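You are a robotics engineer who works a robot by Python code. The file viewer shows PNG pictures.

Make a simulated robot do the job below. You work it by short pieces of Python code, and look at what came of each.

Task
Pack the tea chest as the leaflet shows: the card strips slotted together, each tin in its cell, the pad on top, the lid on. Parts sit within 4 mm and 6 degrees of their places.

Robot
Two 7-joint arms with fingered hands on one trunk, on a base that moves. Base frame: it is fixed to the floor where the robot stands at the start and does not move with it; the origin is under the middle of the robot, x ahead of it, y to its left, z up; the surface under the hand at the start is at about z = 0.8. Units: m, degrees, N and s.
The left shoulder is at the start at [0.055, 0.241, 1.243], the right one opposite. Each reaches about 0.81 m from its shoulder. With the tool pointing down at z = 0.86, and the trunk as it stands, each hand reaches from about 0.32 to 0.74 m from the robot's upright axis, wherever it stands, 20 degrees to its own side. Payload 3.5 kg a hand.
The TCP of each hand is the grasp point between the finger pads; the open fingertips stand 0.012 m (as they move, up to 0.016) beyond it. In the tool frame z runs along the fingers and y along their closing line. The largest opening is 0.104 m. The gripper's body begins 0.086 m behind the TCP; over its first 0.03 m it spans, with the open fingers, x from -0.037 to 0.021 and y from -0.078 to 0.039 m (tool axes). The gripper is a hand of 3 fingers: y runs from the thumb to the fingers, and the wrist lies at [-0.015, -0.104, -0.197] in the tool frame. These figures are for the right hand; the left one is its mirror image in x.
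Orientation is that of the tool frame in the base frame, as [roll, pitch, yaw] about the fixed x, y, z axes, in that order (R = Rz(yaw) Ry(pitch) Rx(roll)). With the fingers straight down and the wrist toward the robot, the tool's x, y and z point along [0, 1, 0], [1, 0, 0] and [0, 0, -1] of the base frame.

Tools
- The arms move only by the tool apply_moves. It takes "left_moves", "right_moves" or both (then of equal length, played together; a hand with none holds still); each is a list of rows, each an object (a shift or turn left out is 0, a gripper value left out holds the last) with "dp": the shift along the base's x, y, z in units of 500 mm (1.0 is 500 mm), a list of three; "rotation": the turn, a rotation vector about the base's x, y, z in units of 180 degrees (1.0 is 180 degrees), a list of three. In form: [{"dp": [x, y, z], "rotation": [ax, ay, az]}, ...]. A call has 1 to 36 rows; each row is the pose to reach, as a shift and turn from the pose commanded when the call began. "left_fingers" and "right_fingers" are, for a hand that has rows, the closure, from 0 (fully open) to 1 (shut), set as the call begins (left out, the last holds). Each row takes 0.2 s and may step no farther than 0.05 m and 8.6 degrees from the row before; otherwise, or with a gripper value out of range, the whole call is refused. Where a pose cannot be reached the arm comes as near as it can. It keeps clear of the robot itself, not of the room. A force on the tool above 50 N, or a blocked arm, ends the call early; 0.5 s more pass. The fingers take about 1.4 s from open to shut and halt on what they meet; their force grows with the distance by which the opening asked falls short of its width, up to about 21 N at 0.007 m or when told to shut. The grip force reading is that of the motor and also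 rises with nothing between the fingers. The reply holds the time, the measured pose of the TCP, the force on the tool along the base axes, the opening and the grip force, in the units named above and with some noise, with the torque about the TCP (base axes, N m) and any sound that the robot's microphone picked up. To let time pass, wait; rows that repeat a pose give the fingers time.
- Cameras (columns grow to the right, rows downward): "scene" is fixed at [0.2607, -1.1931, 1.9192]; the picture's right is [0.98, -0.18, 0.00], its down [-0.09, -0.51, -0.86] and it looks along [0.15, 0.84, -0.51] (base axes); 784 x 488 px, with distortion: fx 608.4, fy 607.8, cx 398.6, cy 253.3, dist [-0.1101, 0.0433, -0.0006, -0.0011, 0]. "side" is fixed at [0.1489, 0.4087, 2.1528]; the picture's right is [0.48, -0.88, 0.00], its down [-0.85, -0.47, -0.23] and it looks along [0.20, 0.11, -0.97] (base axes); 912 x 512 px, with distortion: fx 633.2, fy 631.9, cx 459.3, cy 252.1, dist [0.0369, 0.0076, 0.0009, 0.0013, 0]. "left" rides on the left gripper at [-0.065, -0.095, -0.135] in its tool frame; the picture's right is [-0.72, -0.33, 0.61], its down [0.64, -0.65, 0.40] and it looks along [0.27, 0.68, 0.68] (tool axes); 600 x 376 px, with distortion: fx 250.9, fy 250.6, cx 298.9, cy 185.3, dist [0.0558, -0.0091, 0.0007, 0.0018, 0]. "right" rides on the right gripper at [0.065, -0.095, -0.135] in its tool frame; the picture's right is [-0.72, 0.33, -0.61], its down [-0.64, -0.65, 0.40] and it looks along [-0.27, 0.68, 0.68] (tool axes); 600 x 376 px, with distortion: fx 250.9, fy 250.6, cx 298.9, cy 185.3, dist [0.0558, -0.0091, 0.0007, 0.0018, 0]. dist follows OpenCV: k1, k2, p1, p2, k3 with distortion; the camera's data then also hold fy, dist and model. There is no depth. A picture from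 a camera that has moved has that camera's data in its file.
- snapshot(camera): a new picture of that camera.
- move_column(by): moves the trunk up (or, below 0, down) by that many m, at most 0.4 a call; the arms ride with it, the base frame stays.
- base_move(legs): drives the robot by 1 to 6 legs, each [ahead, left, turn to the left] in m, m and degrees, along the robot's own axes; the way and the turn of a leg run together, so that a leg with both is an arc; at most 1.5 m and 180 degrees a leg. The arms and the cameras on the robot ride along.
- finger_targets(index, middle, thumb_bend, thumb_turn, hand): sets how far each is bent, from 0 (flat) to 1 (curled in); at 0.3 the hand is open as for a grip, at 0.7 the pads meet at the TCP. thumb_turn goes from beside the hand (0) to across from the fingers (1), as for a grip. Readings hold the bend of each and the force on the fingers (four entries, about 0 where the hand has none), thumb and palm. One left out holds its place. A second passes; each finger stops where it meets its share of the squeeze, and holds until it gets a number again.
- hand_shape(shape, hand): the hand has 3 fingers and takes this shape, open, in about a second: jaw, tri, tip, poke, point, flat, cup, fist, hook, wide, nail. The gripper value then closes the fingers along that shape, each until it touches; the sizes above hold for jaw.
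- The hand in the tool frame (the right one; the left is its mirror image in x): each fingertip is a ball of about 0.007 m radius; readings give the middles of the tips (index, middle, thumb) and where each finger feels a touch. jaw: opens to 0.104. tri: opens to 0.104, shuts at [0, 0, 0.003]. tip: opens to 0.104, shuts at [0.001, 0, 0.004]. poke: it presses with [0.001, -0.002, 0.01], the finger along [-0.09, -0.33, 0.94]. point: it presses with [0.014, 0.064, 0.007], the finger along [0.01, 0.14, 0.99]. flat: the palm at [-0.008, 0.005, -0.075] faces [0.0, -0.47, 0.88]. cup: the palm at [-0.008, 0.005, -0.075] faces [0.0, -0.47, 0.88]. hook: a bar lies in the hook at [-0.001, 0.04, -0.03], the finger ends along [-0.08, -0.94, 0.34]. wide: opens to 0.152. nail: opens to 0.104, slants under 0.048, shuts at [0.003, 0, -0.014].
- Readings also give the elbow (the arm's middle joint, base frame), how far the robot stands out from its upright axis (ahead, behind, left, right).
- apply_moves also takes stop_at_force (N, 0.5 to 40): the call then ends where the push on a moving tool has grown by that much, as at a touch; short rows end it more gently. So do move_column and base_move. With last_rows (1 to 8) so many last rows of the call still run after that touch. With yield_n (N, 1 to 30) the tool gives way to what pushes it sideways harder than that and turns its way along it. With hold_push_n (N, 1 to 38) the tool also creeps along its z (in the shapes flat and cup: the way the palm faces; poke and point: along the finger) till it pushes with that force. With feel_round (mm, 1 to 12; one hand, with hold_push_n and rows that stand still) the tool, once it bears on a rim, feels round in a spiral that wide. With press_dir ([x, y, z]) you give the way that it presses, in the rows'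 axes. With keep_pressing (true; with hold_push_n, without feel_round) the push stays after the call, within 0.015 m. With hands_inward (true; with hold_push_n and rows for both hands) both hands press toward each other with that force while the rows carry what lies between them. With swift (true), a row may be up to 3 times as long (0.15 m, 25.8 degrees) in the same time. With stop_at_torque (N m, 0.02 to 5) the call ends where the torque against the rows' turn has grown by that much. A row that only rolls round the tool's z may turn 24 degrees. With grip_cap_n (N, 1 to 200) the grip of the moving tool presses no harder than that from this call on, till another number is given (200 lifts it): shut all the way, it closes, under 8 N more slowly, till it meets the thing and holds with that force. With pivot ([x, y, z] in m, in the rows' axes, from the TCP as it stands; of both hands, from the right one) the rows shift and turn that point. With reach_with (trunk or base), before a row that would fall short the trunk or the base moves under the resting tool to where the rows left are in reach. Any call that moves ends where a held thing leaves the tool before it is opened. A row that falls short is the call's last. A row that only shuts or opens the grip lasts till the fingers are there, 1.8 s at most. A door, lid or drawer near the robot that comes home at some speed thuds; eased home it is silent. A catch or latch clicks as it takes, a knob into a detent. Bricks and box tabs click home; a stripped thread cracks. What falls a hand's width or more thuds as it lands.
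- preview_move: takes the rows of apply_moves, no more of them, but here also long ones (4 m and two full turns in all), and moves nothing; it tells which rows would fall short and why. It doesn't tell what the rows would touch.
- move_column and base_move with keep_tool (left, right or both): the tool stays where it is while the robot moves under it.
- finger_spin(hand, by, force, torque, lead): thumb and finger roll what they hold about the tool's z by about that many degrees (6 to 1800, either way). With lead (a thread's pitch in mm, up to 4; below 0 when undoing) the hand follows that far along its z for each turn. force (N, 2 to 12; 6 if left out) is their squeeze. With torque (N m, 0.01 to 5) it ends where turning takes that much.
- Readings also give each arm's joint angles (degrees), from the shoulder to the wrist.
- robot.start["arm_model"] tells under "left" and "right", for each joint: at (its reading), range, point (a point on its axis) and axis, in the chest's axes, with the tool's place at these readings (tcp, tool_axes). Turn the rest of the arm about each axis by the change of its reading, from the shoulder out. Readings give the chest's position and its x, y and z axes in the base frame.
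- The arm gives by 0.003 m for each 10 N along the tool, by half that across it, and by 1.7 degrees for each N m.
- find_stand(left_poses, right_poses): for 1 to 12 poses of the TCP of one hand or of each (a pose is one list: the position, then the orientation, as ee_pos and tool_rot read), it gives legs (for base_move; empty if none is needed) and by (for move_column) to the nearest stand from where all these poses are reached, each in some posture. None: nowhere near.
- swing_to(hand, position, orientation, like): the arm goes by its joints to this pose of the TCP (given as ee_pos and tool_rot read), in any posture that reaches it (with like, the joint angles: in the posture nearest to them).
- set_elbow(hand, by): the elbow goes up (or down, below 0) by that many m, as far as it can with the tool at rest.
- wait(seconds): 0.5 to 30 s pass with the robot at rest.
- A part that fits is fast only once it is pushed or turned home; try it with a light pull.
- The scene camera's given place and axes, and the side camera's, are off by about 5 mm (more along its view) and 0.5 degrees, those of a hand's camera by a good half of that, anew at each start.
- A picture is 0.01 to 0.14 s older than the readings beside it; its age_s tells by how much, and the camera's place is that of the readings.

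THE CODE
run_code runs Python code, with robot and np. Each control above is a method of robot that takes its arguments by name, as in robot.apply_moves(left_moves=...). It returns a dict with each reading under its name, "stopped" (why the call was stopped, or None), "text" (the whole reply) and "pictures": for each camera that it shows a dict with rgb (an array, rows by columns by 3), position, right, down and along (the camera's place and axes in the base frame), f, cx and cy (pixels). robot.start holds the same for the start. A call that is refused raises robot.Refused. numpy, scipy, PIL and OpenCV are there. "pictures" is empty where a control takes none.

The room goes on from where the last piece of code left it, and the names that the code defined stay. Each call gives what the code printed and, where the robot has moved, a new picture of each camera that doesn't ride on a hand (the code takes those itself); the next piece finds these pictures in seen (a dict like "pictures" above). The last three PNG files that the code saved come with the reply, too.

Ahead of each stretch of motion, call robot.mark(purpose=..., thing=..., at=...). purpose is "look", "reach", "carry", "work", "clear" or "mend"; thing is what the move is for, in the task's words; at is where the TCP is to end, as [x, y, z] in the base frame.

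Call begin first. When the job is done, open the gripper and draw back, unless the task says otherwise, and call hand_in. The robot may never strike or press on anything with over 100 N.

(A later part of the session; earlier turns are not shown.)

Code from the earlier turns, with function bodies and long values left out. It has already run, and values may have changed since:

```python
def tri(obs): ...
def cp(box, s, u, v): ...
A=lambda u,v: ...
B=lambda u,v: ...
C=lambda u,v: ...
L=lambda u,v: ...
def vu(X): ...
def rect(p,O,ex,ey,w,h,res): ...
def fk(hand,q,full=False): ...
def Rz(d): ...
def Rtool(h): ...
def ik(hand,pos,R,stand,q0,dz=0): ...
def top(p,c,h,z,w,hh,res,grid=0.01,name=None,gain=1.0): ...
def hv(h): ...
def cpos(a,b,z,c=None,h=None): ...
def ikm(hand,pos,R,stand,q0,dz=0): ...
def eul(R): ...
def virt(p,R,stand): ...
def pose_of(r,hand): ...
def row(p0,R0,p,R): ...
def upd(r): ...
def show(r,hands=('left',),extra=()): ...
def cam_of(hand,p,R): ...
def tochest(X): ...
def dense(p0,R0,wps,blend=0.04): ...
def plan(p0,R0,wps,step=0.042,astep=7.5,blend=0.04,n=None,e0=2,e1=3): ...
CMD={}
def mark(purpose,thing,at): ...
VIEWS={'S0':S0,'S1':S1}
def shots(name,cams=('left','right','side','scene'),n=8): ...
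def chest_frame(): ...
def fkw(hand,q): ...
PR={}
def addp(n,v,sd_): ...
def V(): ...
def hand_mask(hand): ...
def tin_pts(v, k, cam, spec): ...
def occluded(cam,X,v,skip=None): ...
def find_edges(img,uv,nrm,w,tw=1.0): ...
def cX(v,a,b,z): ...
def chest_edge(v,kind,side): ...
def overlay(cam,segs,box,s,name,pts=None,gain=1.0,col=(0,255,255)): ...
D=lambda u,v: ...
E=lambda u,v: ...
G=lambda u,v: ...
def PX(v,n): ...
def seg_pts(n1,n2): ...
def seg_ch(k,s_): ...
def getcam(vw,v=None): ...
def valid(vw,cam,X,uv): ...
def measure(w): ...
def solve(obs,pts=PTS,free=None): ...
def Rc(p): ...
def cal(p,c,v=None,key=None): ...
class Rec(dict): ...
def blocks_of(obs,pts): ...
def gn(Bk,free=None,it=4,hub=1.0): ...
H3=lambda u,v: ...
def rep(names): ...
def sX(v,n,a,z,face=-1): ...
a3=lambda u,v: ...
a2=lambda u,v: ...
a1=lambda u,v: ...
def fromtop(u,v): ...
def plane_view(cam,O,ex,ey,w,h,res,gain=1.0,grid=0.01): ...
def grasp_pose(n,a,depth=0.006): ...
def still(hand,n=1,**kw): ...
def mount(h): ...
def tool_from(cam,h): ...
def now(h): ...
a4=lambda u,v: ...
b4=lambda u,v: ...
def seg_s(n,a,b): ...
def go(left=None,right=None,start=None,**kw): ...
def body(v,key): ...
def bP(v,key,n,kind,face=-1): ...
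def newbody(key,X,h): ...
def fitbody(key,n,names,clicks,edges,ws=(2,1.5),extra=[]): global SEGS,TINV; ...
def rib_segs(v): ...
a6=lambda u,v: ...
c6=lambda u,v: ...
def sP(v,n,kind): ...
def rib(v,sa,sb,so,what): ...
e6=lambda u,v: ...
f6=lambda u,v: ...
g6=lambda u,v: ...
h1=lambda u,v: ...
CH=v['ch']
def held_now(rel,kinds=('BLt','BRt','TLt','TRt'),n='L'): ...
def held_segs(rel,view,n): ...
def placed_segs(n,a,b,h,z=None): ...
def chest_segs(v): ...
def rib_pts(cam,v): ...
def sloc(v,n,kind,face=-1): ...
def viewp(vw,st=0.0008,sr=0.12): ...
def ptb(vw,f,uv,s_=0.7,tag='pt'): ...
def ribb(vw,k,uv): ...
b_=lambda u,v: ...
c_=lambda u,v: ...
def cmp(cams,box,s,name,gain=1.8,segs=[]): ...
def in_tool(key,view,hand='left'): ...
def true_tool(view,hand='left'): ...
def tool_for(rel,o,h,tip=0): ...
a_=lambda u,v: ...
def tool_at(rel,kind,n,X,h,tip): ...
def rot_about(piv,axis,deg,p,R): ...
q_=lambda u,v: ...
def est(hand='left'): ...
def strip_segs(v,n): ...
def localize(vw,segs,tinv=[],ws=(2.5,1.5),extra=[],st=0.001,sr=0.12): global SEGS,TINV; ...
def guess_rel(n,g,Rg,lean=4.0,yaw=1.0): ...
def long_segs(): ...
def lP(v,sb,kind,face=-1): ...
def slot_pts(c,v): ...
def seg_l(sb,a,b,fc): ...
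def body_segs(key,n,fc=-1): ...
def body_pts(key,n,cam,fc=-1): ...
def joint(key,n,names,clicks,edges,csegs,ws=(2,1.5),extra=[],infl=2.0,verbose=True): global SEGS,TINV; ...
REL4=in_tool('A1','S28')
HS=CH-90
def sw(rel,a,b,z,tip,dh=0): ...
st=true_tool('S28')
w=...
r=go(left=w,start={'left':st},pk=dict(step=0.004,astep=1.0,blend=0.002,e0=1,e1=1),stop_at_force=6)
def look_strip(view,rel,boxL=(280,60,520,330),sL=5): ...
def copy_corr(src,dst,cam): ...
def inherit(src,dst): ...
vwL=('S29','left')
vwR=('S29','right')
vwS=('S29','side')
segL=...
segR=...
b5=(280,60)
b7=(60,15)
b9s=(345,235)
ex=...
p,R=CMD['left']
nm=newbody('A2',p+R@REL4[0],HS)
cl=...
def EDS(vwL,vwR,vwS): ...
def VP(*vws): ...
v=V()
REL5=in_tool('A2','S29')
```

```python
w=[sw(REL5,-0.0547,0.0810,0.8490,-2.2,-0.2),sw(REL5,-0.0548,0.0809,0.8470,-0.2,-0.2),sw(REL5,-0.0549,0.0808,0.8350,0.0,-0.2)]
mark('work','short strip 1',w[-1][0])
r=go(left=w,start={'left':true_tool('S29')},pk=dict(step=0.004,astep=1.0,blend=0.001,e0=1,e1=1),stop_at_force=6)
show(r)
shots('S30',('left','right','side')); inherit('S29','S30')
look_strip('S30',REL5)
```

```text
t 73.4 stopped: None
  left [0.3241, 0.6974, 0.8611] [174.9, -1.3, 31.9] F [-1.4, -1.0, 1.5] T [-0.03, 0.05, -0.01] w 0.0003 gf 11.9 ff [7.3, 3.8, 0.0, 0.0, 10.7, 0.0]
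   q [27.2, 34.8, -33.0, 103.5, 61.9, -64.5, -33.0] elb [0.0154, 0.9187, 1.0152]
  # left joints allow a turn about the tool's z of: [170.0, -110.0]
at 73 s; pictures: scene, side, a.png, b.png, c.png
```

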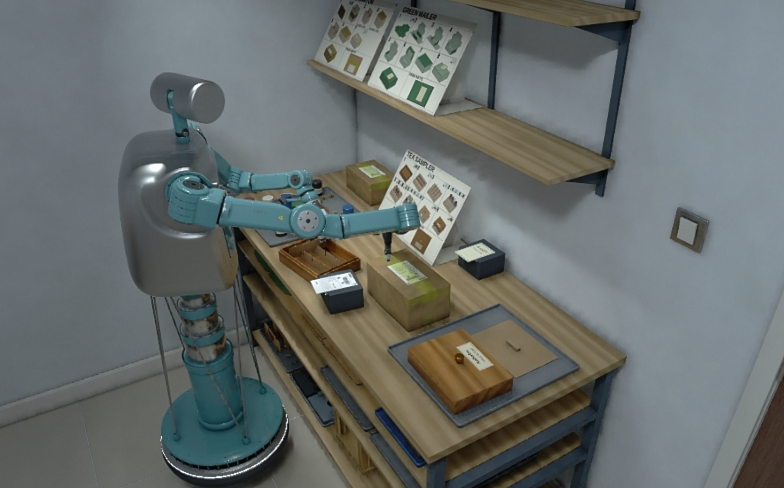

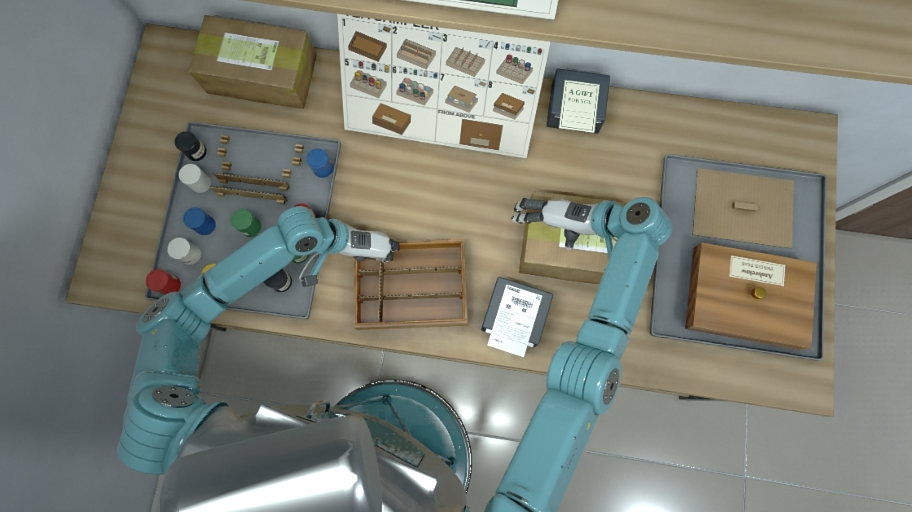

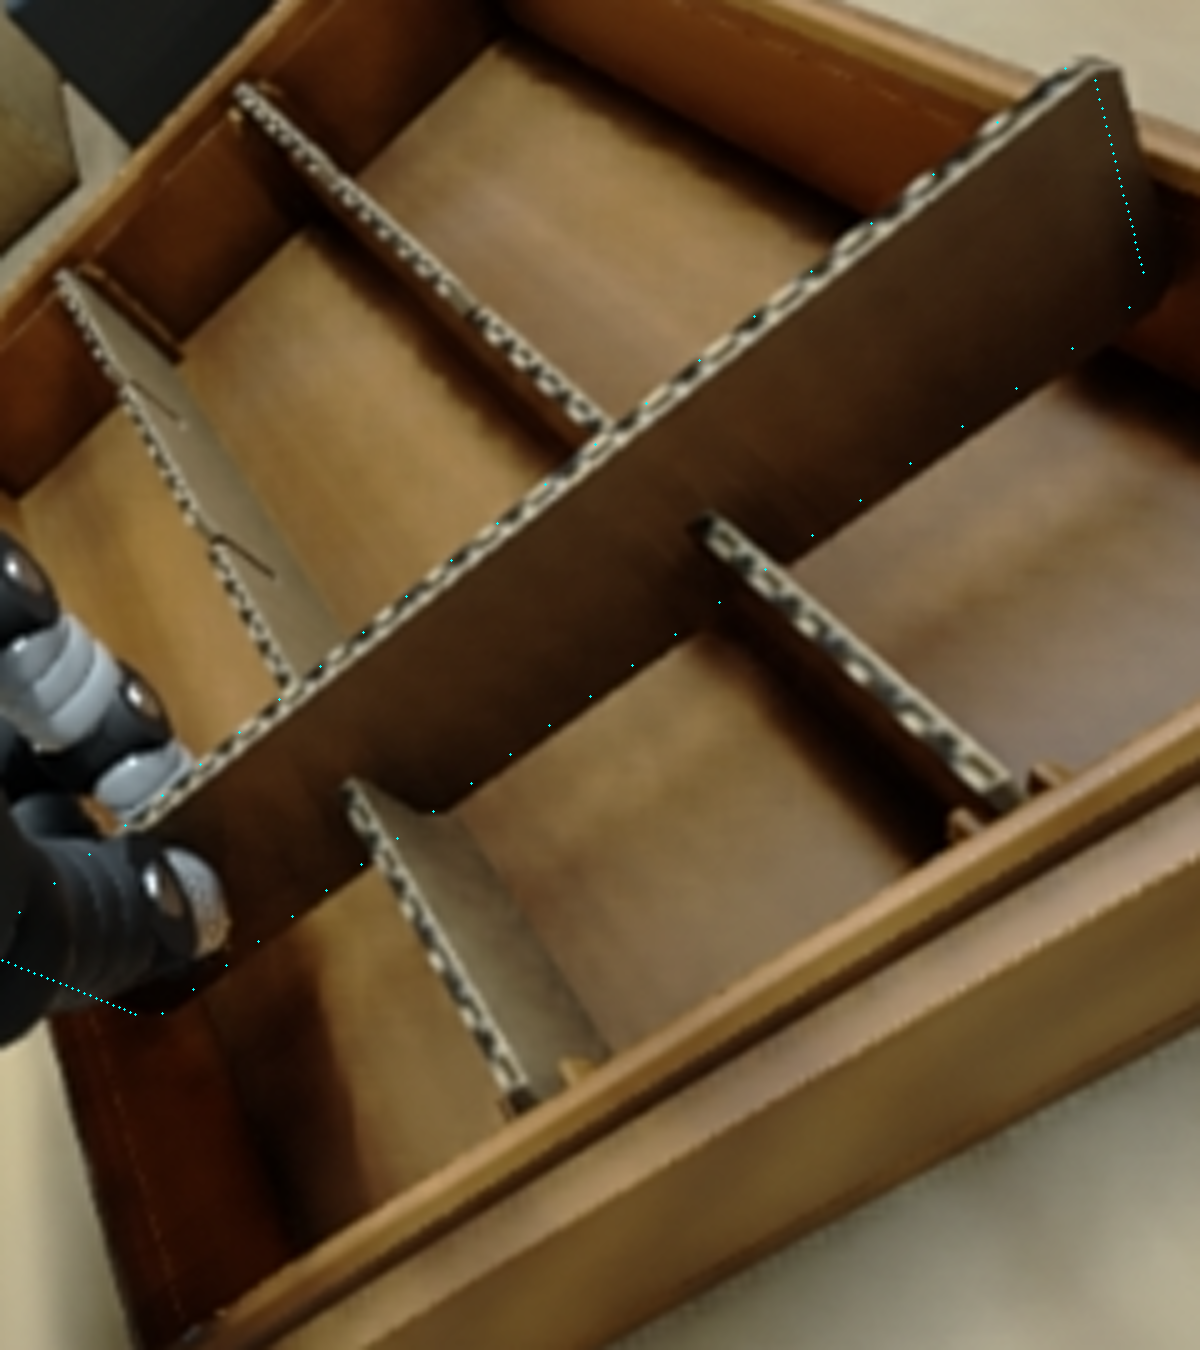

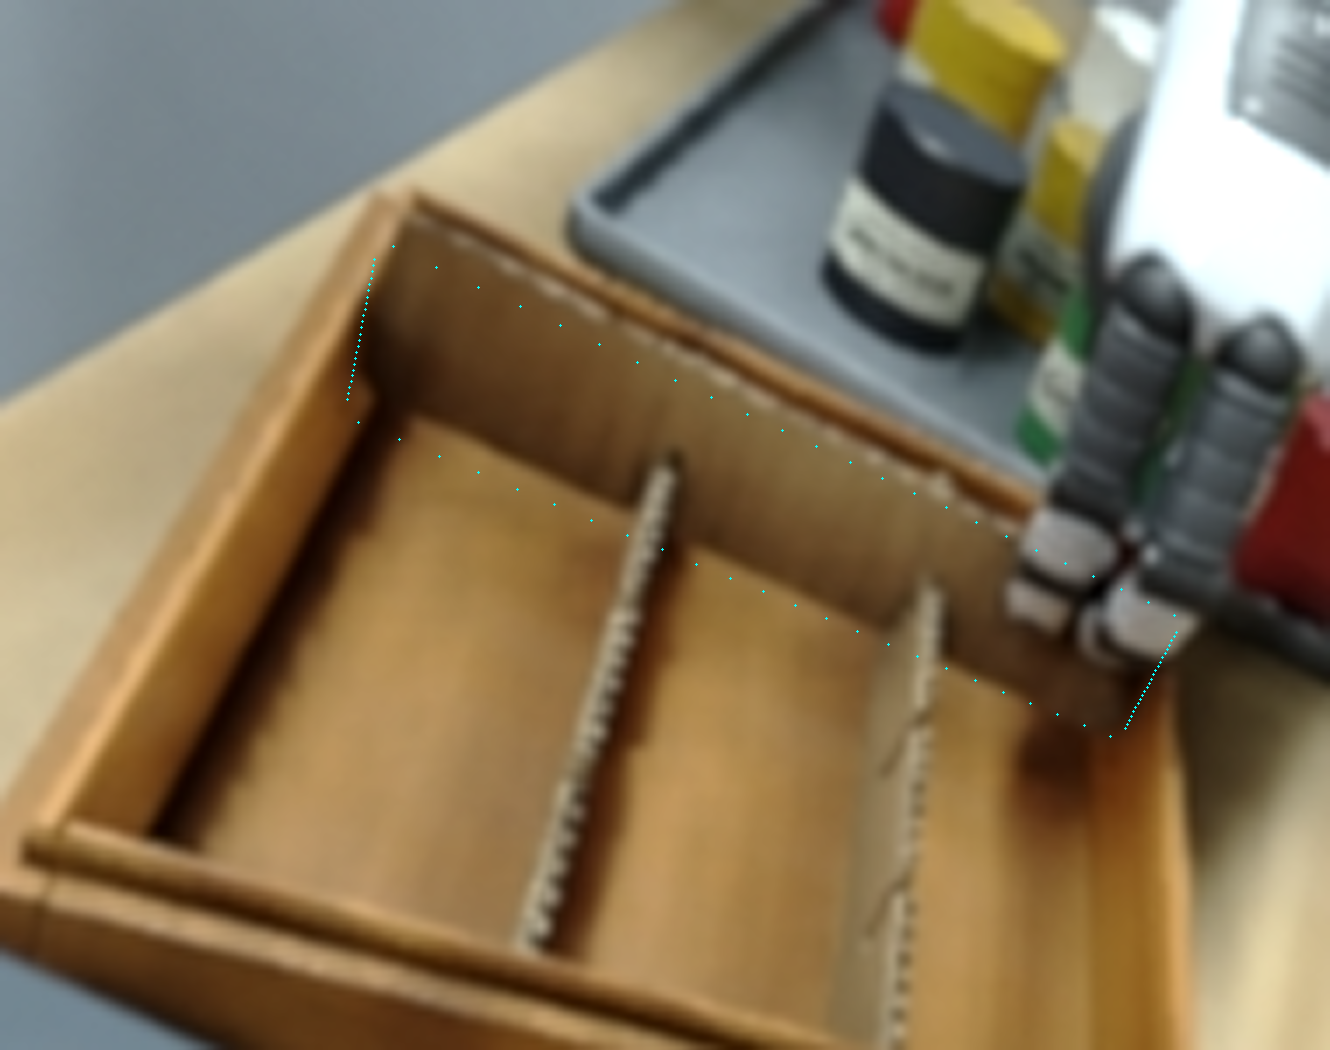

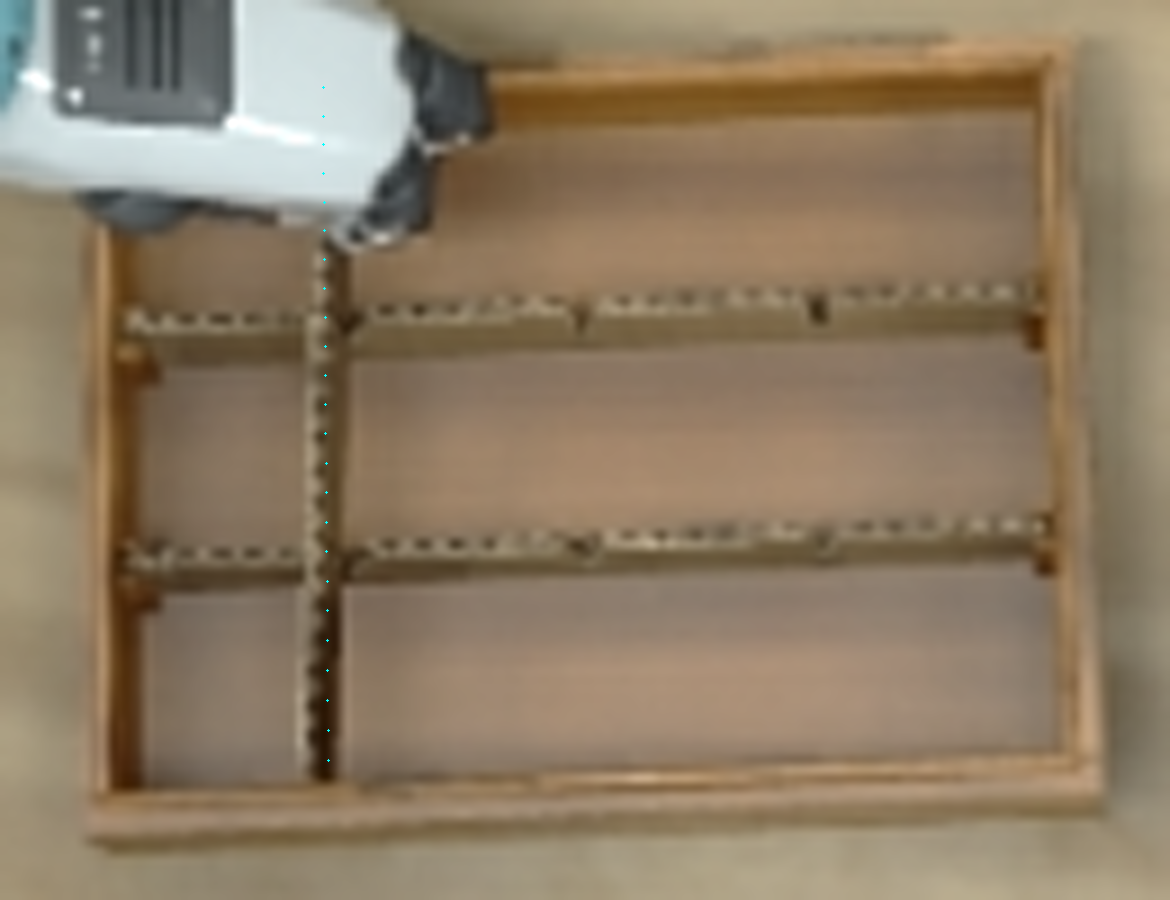

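```python
vwL=('S30','left'); vwR=('S30','right'); vwS=('S30','side')
segL=[(seg_ch('fl','F'),0.76,0.98),(seg_ch('fl','R'),0.03,0.28),(seg_ch('fl','R'),0.38,0.58),(seg_ch('fl','R'),0.72,0.95),(seg_ch('ot','F'),0.02,0.2),(seg_ch('ot','F'),0.4,0.98),(seg_ch('fl','B'),0.06,0.22)]
segR=[(seg_ch('fl','F'),0.3,0.8),(seg_ch('fl','B'),0.3,0.7),(seg_ch('ot','R'),0.05,0.55),(seg_ch('ot','B'),0.3,0.7)]
ex=[ribb(vwL,(-1,-1,-1,'ri'),cp(b5,5,1048,773)),ribb(vwL,(-1,-1,1,'ri'),cp(b5,5,965,822)),ribb(vwL,(-1,1,-1,'ri'),cp(b5,5,575,1069))]
localize(vwL,segL,extra=ex)
p,R=CMD['left']; nm=newbody('A3',p+R@REL5[0],HS); PR['A3Ry'][0]=-1.5
cl=[(vwL,'TRe',cp(b5,5,1122,72),1.5),(vwL,'BRt',cp(b5,5,1152,312),1.5),(vwL,'BLt',cp(b5,5,165,1013),1.5),(vwL,(0.5,1),cp(b5,5,787,563),1.5),(vwL,(-0.5,1),cp(b5,5,446,811),1.5),
    (vwR,0.5,cp(b7,7,672,455),1,1),(vwR,-0.5,cp(b7,7,938,580),1,1),
    (vwS,'TRt0',cp(b9s,9,311,760),1)]
eds=[(vwL,'BLt','BRt',0.15,0.26,-1),(vwL,'BLt','BRt',0.39,0.56,-1),(vwL,'BLt','BRt',0.72,0.92,-1),(vwL,'TRe','BRe',0.02,0.4,-1),(vwL,'TLt','TRt',0.3,0.97,-1),
    (vwR,'BLt','BRt',0.13,0.28,1),(vwR,'BLt','BRt',0.39,0.6,1),(vwR,'BLt','BRt',0.72,0.9,1),(vwS,'TLt','TRt',0.3,0.97,-1),(vwS,'BLt','BRt',0.22,0.9,1)]
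joint('A3','S',nm+VP(vwL,vwR),cl,eds,[(vwL,)+s for s in segL]+[(vwR,)+s for s in segR],extra=ex)
v=V()
print(tochest([bP(v,'A3','S',k,0) for k in('BLt','BRt','TLt','TRt','BLe','BRe',(-0.5,0),(0.5,0))]).round(4))
overlay(getcam(vwL),body_segs('A3','S')+chest_segs(v),(280,60,530,330),5,'a.png',gain=2.0,pts=body_pts('A3','S',getcam(vwL))+rib_pts(getcam(vwL),v))
overlay(getcam(vwR),body_segs('A3','S',1),(100,25,250,135),9,'b.png',gain=1.4,pts=body_pts('A3','S',getcam(vwR),1))
REL6=in_tool('A3','S30'); print(REL6); print(true_tool('S30')[0],eul(true_tool('S30')[1]),CMD['left'][0])
```

```text
('S30', 'left') corr [-0.19, 0.13, 0.7, -0.03, -0.48, 0.04] res [0.02, 0.06, -0.01, -0.09, -0.07, -0.02]
  click (('S30', 'left'), (-1, -1, 1, 'ri')) [ 1.7 -0.4]
  edges [('l', 0.02), ('l', 0.02), ('l', 0.0), ('l', 0.0), ('l', -0.46), ('r', -0.02), ('r', -0.16), ('r', -0.48), ('s', 0.9), ('s', -0.05), ('l', 0.12), ('l', 0.07), ('l', 0.0), ('l', -0.07), ('l', -0.32), ('l', -0.03), ('r', 0.05), ('r', -0.21), ('r', -0.45), ('r', 0.17)]
   A3X 0.2773±0.0002; A3Y 0.6700±0.0003; A3Z 0.8322±0.0003; A3H -60.4098±0.2624; A3Rx 1.3818±0.4181; A3Ry -1.6588±0.3357; S30left_tx -0.0005±0.0004; S30left_ty 0.0004±0.0003; S30left_tz -0.0007±0.0003; S30left_rx 0.0615±0.0702; S30left_ry -0.0078±0.0833; S30left_rz 0.0664±0.1002; S30right_tx 0.0005±0.0003; S30right_ty -0.0010±0.0002; S30right_tz 0.0004±0.0003; S30right_rx 0.0082±0.0324; S30right_ry 0.0726±0.0294; S30right_rz -0.0522±0.0346
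[[-0.0554  0.0786  0.8299]
 [-0.0603 -0.0778  0.8345]
 [-0.0563  0.0797  0.8696]
 [-0.0612 -0.0766  0.8742]
 [-0.0554  0.0809  0.834 ]
 [-0.0604 -0.0799  0.8386]
 [-0.057   0.0279  0.8314]
 [-0.0587 -0.0271  0.833 ]]
(array([-0.0556, -0.0034,  0.0282]), array([[-0.9979, -0.0401,  0.0516],
       [-0.0366,  0.9971,  0.0666],
       [-0.0541,  0.0645, -0.9964]]))
[0.3243 0.6984 0.8618] [174.86450945579762, -1.2430223800880418, 31.940708275837498] [0.3243 0.6971 0.862 ]
at 73 s; pictures: a.png, b.png
```

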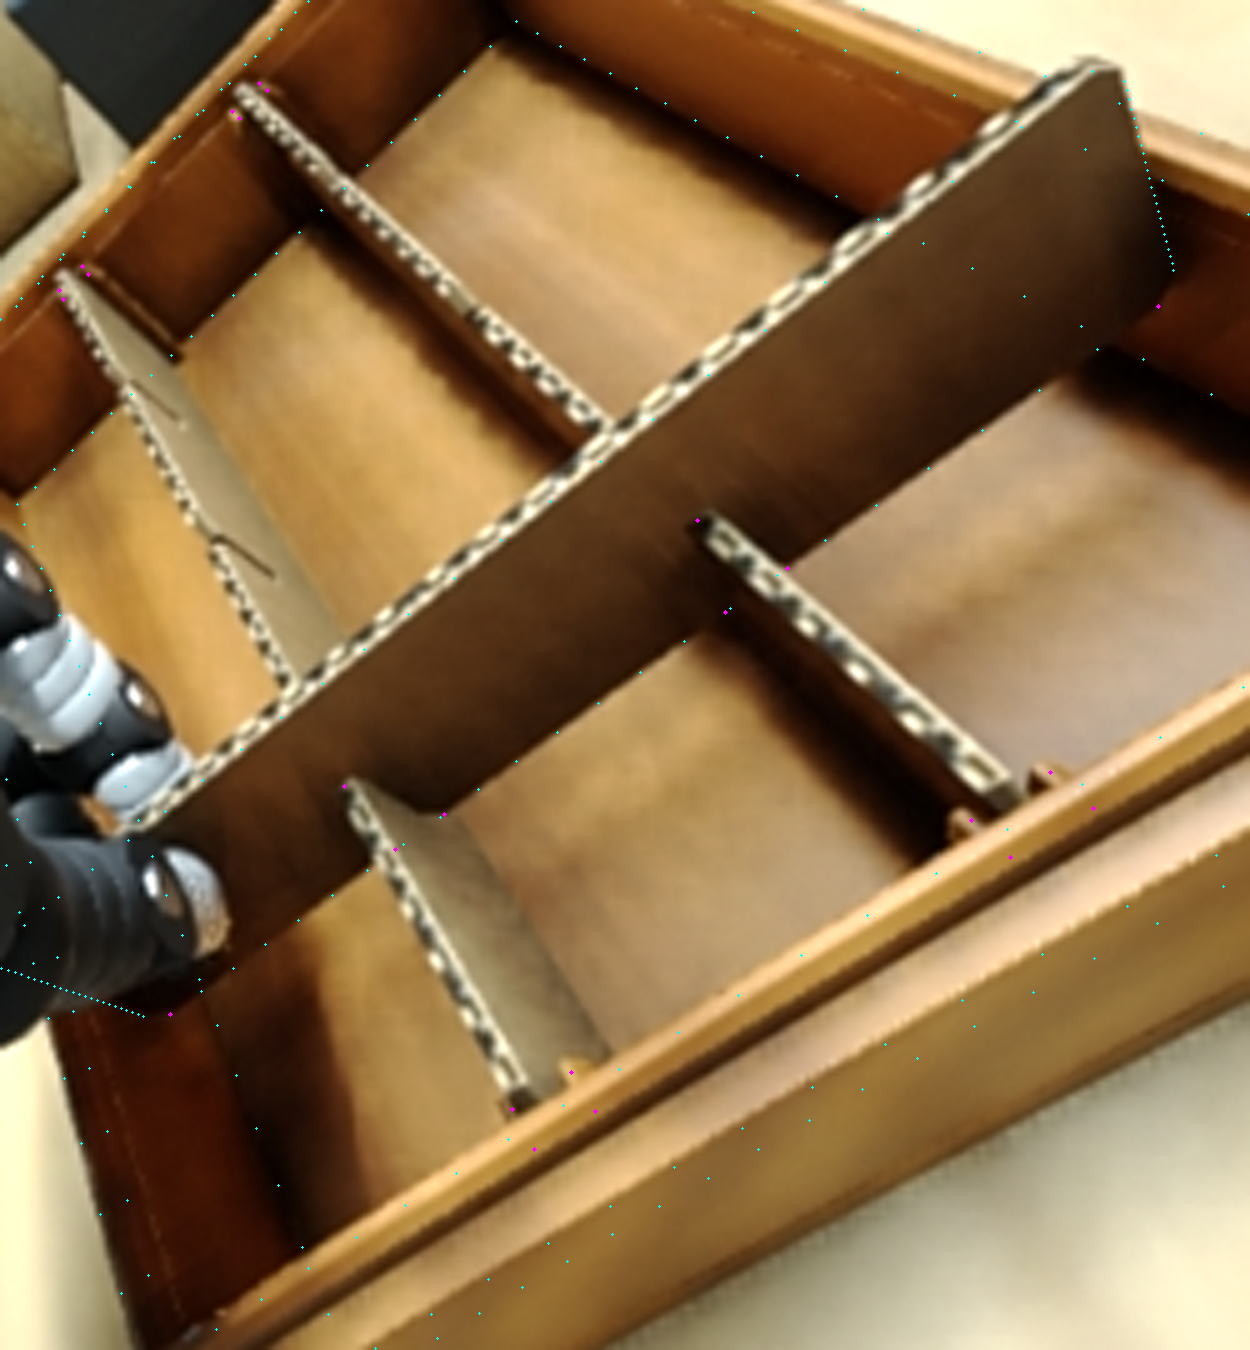

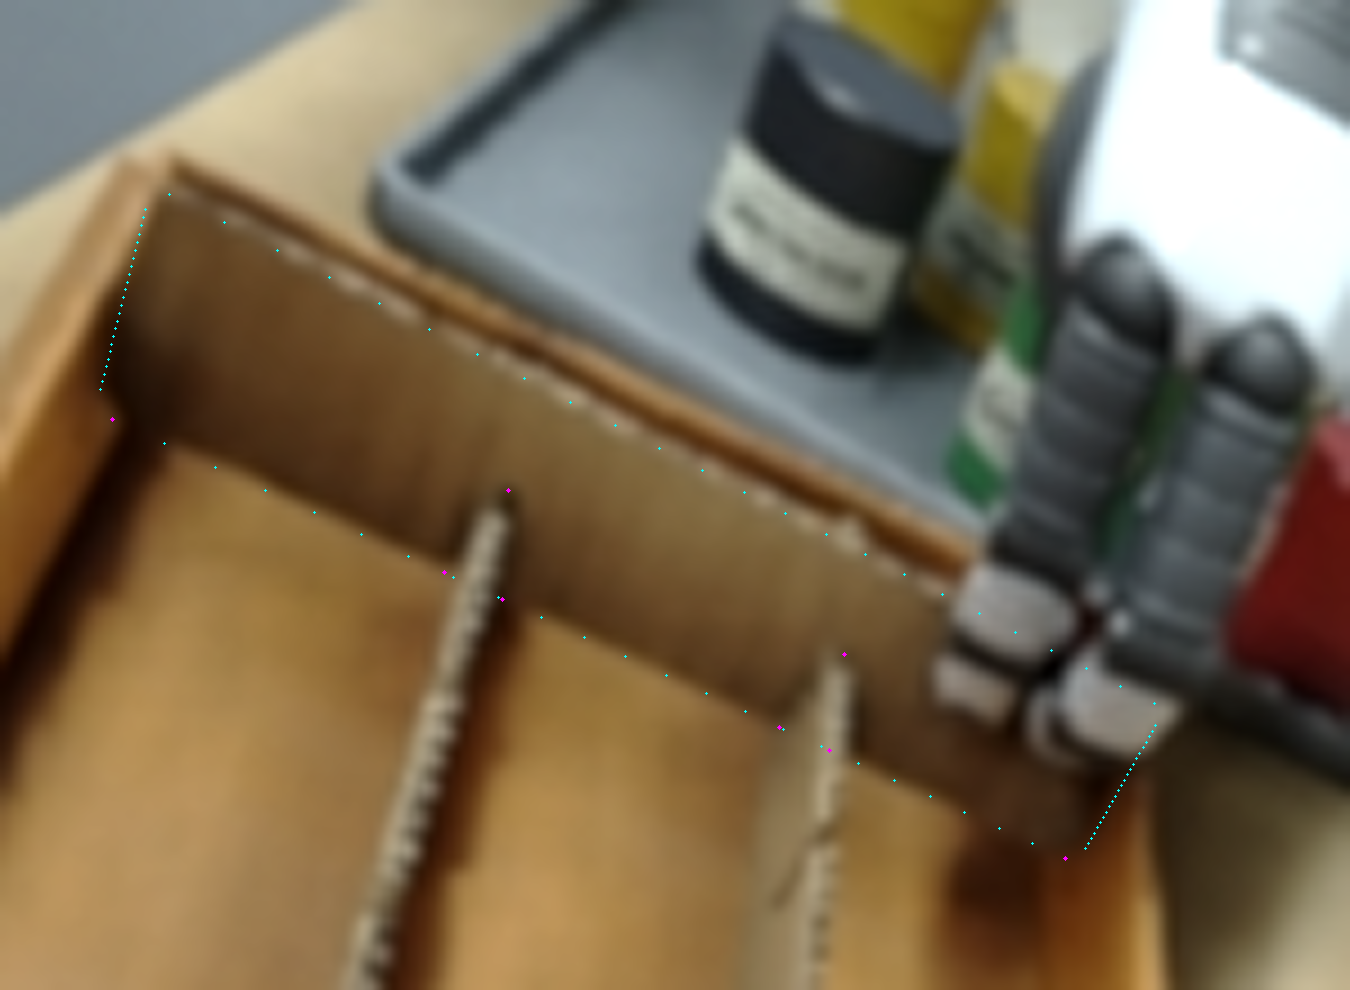

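```python
w=[sw(REL6,-0.0548,0.0802,0.8347,-1.5,-0.7),sw(REL6,-0.0548,0.0802,0.8335,-1.0,-0.6),sw(REL6,-0.0548,0.0803,0.8265,-0.4,-0.6)]
mark('work','short strip 1',w[-1][0])
r=go(left=w,start={'left':true_tool('S30')},pk=dict(step=0.003,astep=0.6,blend=0.0005,e0=1,e1=1),stop_at_force=6)
show(r)
shots('S31',('left','right','side')); inherit('S30','S31')
look_strip('S31',REL6)
```

```text
t 75.3 stopped: stopped in row 7 (left hand): the force on the tool changed by as much as was asked; the commanded pose now lies on the row's line, as far along as the tool got
  left [0.3249, 0.6955, 0.8609] [176.3, -2.5, 33.4] F [0.5, 0.8, 0.4] T [-0.04, 0.0, -0.04] w 0.0003 gf 11.7 ff [6.5, 3.7, 0.1, 0.0, 10.3, 0.1]
   q [27.2, 34.3, -33.8, 104.7, 58.0, -64.8, -29.8] elb [0.0187, 0.918, 1.0125]
  # left joints allow a turn about the tool's z of: [170.0, -100.0]
  # stopped in row 7 (left hand): the force on the tool changed by as much as was asked; the commanded pose now lies on the row's line, as far along as the tool got
at 75 s; pictures: scene, side, a.png, b.png, c.png
```

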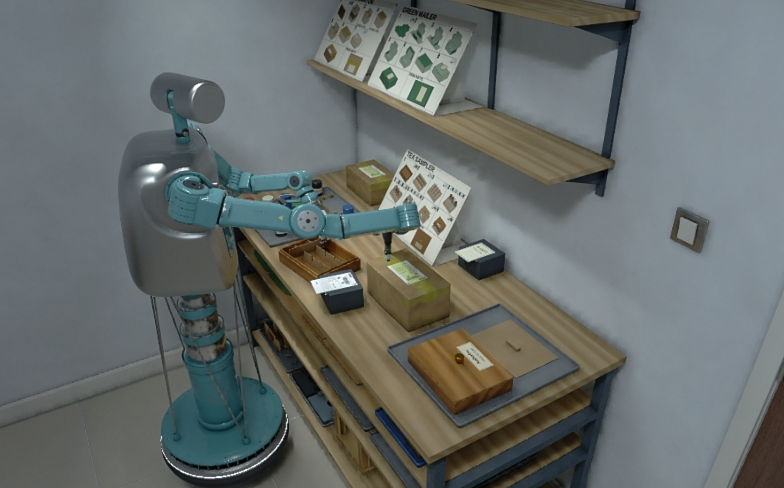

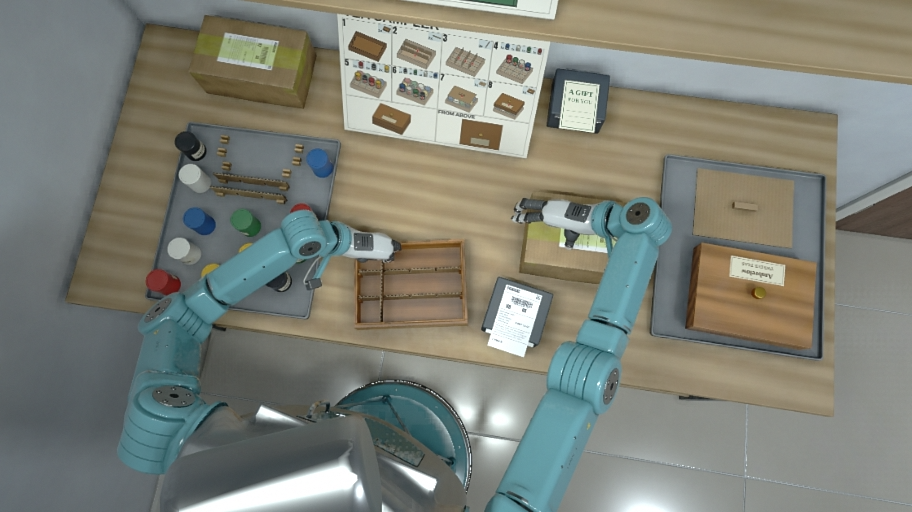

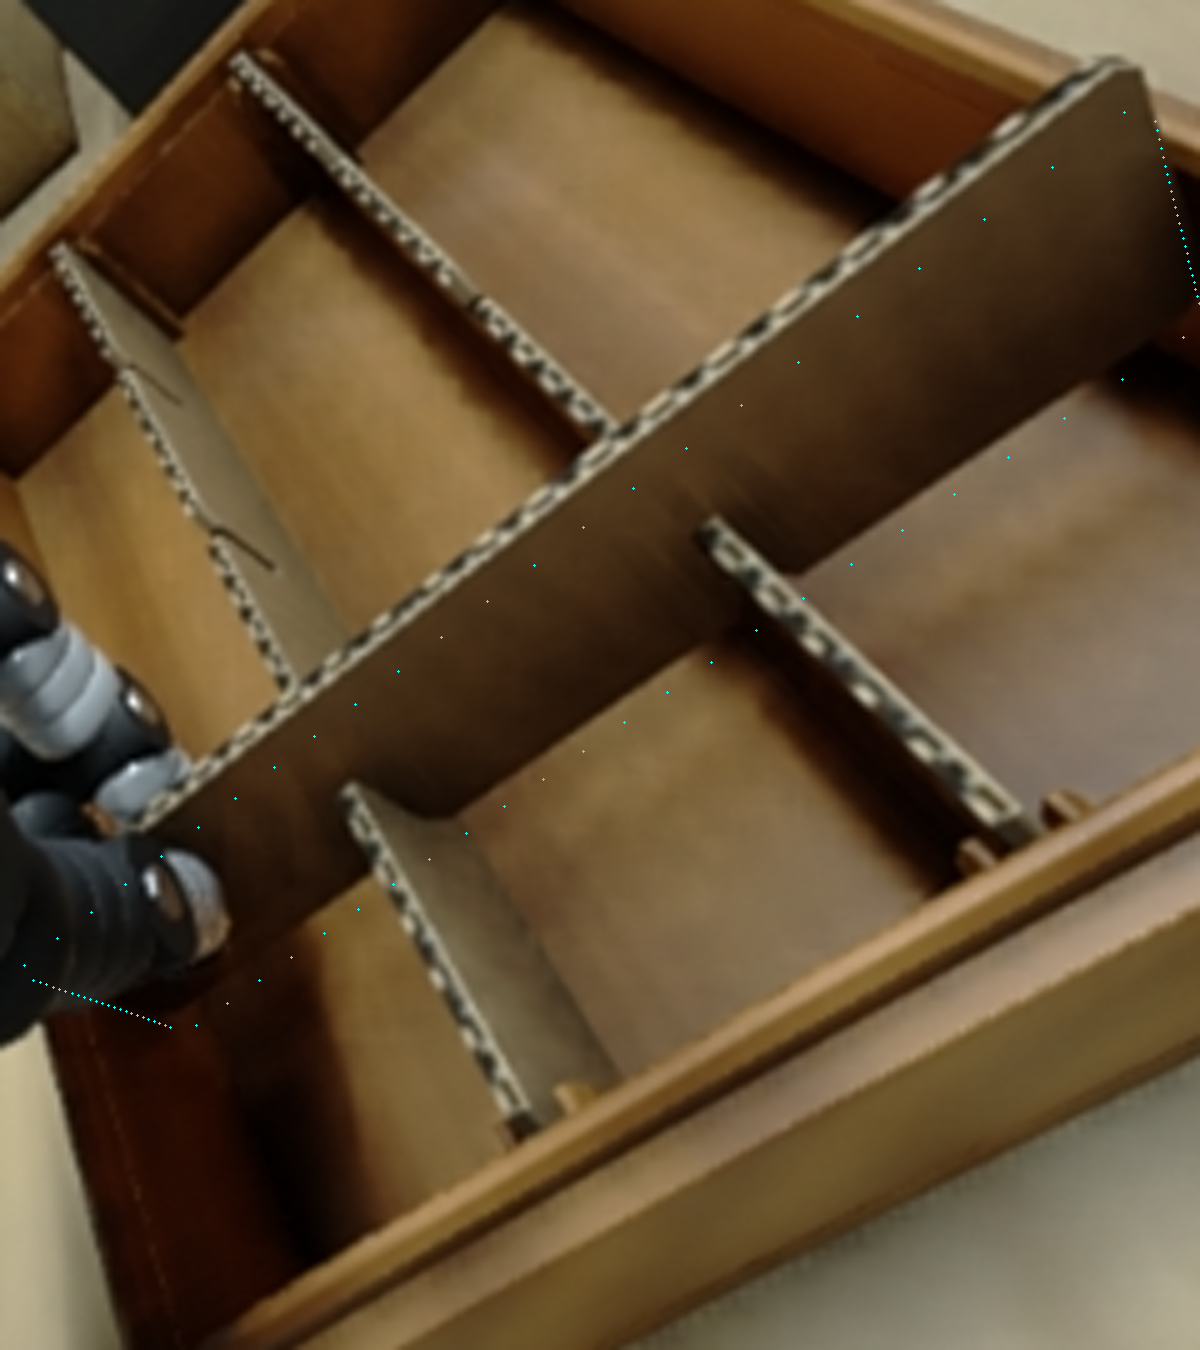

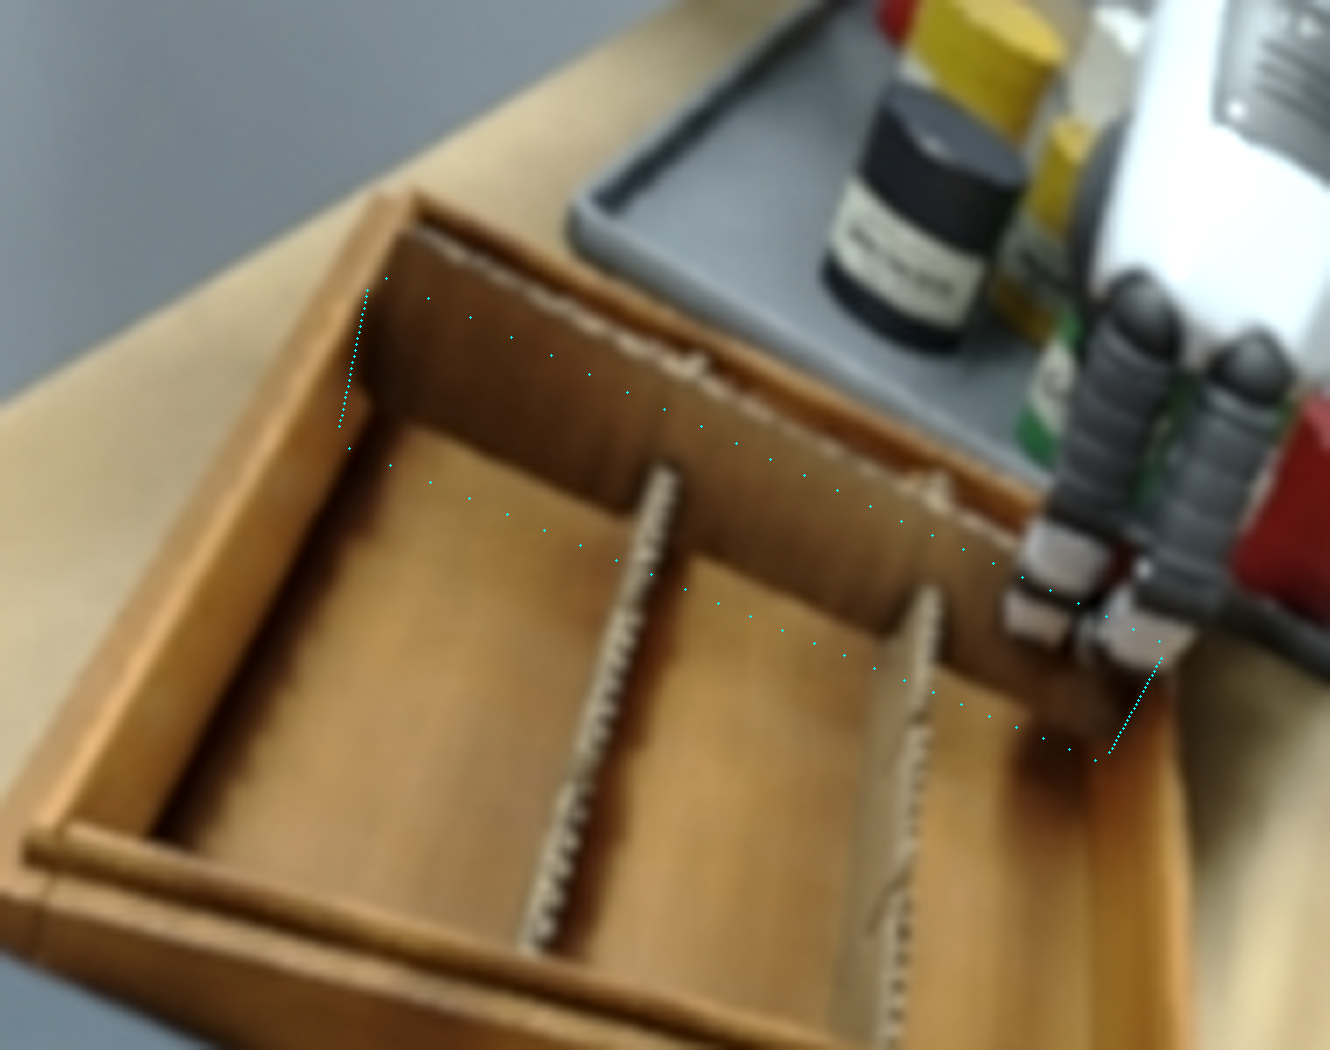

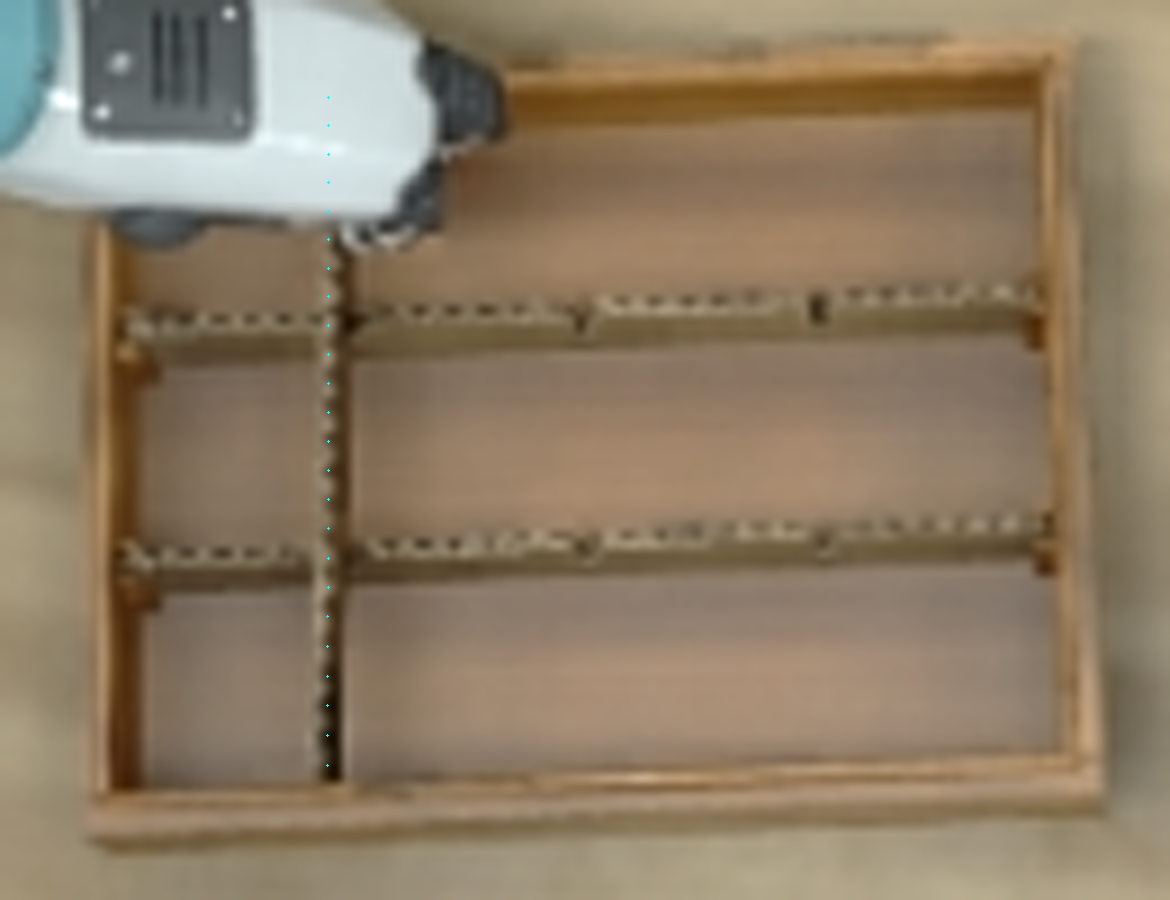

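```python
vwL=('S31','left'); vwR=('S31','right'); vwS=('S31','side')
ex=[ribb(vwL,(-1,-1,-1,'ri'),cp(b5,5,1064,801)),ribb(vwL,(-1,-1,1,'ri'),cp(b5,5,979,850)),ribb(vwL,(-1,1,-1,'ri'),cp(b5,5,570,1092))]
localize(vwL,segL,extra=ex)
p,R=true_tool('S31'); nm=newbody('A4',p+R@REL6[0],HS); PR['A4Ry'][0]=-1.0
cl=[(vwL,'TRe',cp(b5,5,1142,72),1.5),(vwL,'BRt',cp(b5,5,1180,312),1.5),(vwL,(0.5,1),cp(b5,5,800,573),1.5),(vwL,(-0.5,1),cp(b5,5,452,817),1.5),
    (vwR,0.5,cp(b7,7,670,462),1,1),(vwR,-0.5,cp(b7,7,936,585),1,1),
    (vwS,'TRt0',cp(b9s,9,322,765),1)]
eds=[(vwL,'BLt','BRt',0.15,0.26,-1),(vwL,'BLt','BRt',0.39,0.56,-1),(vwL,'BLt','BRt',0.72,0.92,-1),(vwL,'TRe','BRe',0.02,0.4,-1),(vwL,'TLt','TRt',0.3,0.97,-1),
    (vwR,'BLt','BRt',0.13,0.28,1),(vwR,'BLt','BRt',0.39,0.6,1),(vwR,'BLt','BRt',0.72,0.9,1),(vwS,'BLt','BRt',0.22,0.9,1)]
joint('A4','S',nm+VP(vwL,vwR),cl,eds,[(vwL,)+s for s in segL]+[(vwR,)+s for s in segR],extra=ex)
v=V()
print(tochest([bP(v,'A4','S',k,0) for k in('BLt','BRt','TLt','TRt','BLe','BRe',-0.5,0.5)]).round(4))
c=getcam(vwL)
overlay(c,body_segs('A4','S'),(270,90,470,260),7,'a.png',gain=1.8,pts=body_pts('A4','S',c)+slot_pts(c,v))
c=getcam(vwS)
overlay(c,body_segs('A4','S',0)[:2],(370,255,450,310),16,'b.png',gain=1.2,pts=slot_pts(c,v))
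c=getcam(vwR)
overlay(c,body_segs('A4','S',1),(130,60,215,150),13,'c.png',gain=1.4,pts=slot_pts(c,v))
REL7=in_tool('A4','S31'); print(REL7); print(true_tool('S31')[0],eul(true_tool('S31')[1]),CMD['left'][0])
```

```text
('S31', 'left') corr [-0.22, 0.11, 0.71, -0.0, -0.77, -0.04] res [0.12, 0.1, 0.06, -0.04, -0.05, 0.01]
  click (('S31', 'side'), 'TRt0') [-0.9 -1.4]
  edges [('l', 0.15), ('l', 0.06), ('l', -0.11), ('l', -0.2), ('l', -0.22), ('r', 0.09), ('r', 0.02), ('r', -0.17), ('s', -0.03), ('l', 0.21), ('l', 0.17), ('l', 0.09), ('l', -0.04), ('l', -0.22), ('l', 0.01), ('r', 0.12), ('r', -0.14), ('r', -0.3), ('r', 0.03)]
   A4X 0.2775±0.0002; A4Y 0.6701±0.0003; A4Z 0.8308±0.0003; A4H -60.5253±0.2708; A4Rx -0.7327±0.4446; A4Ry -1.7077±0.3590; S31left_tx -0.0003±0.0004; S31left_ty 0.0006±0.0003; S31left_tz -0.0010±0.0003; S31left_rx 0.0503±0.0700; S31left_ry -0.0103±0.0830; S31left_rz 0.0039±0.0989; S31right_tx 0.0006±0.0003; S31right_ty -0.0012±0.0002; S31right_tz 0.0004±0.0003; S31right_rx 0.0202±0.0327; S31right_ry 0.0757±0.0295; S31right_rz -0.0446±0.0347
[[-0.0552  0.0788  0.8285]
 [-0.0603 -0.0775  0.8331]
 [-0.0546  0.0799  0.8682]
 [-0.0597 -0.0764  0.8728]
 [-0.055   0.0812  0.8325]
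 [-0.0603 -0.0797  0.8373]
 [-0.0566  0.0287  0.8499]
 [-0.0584 -0.0263  0.8515]]
(array([-0.0554, -0.0057,  0.0267]), array([[-0.9952, -0.0668,  0.0717],
       [-0.061 ,  0.9949,  0.0805],
       [-0.0767,  0.0758, -0.9942]]))
[0.325  0.6965 0.8602] [176.21584308774047, -2.454919619627633, 33.265272182284875] [0.3242 0.6962 0.8538]
at 75 s; pictures: a.png, b.png, c.png
```

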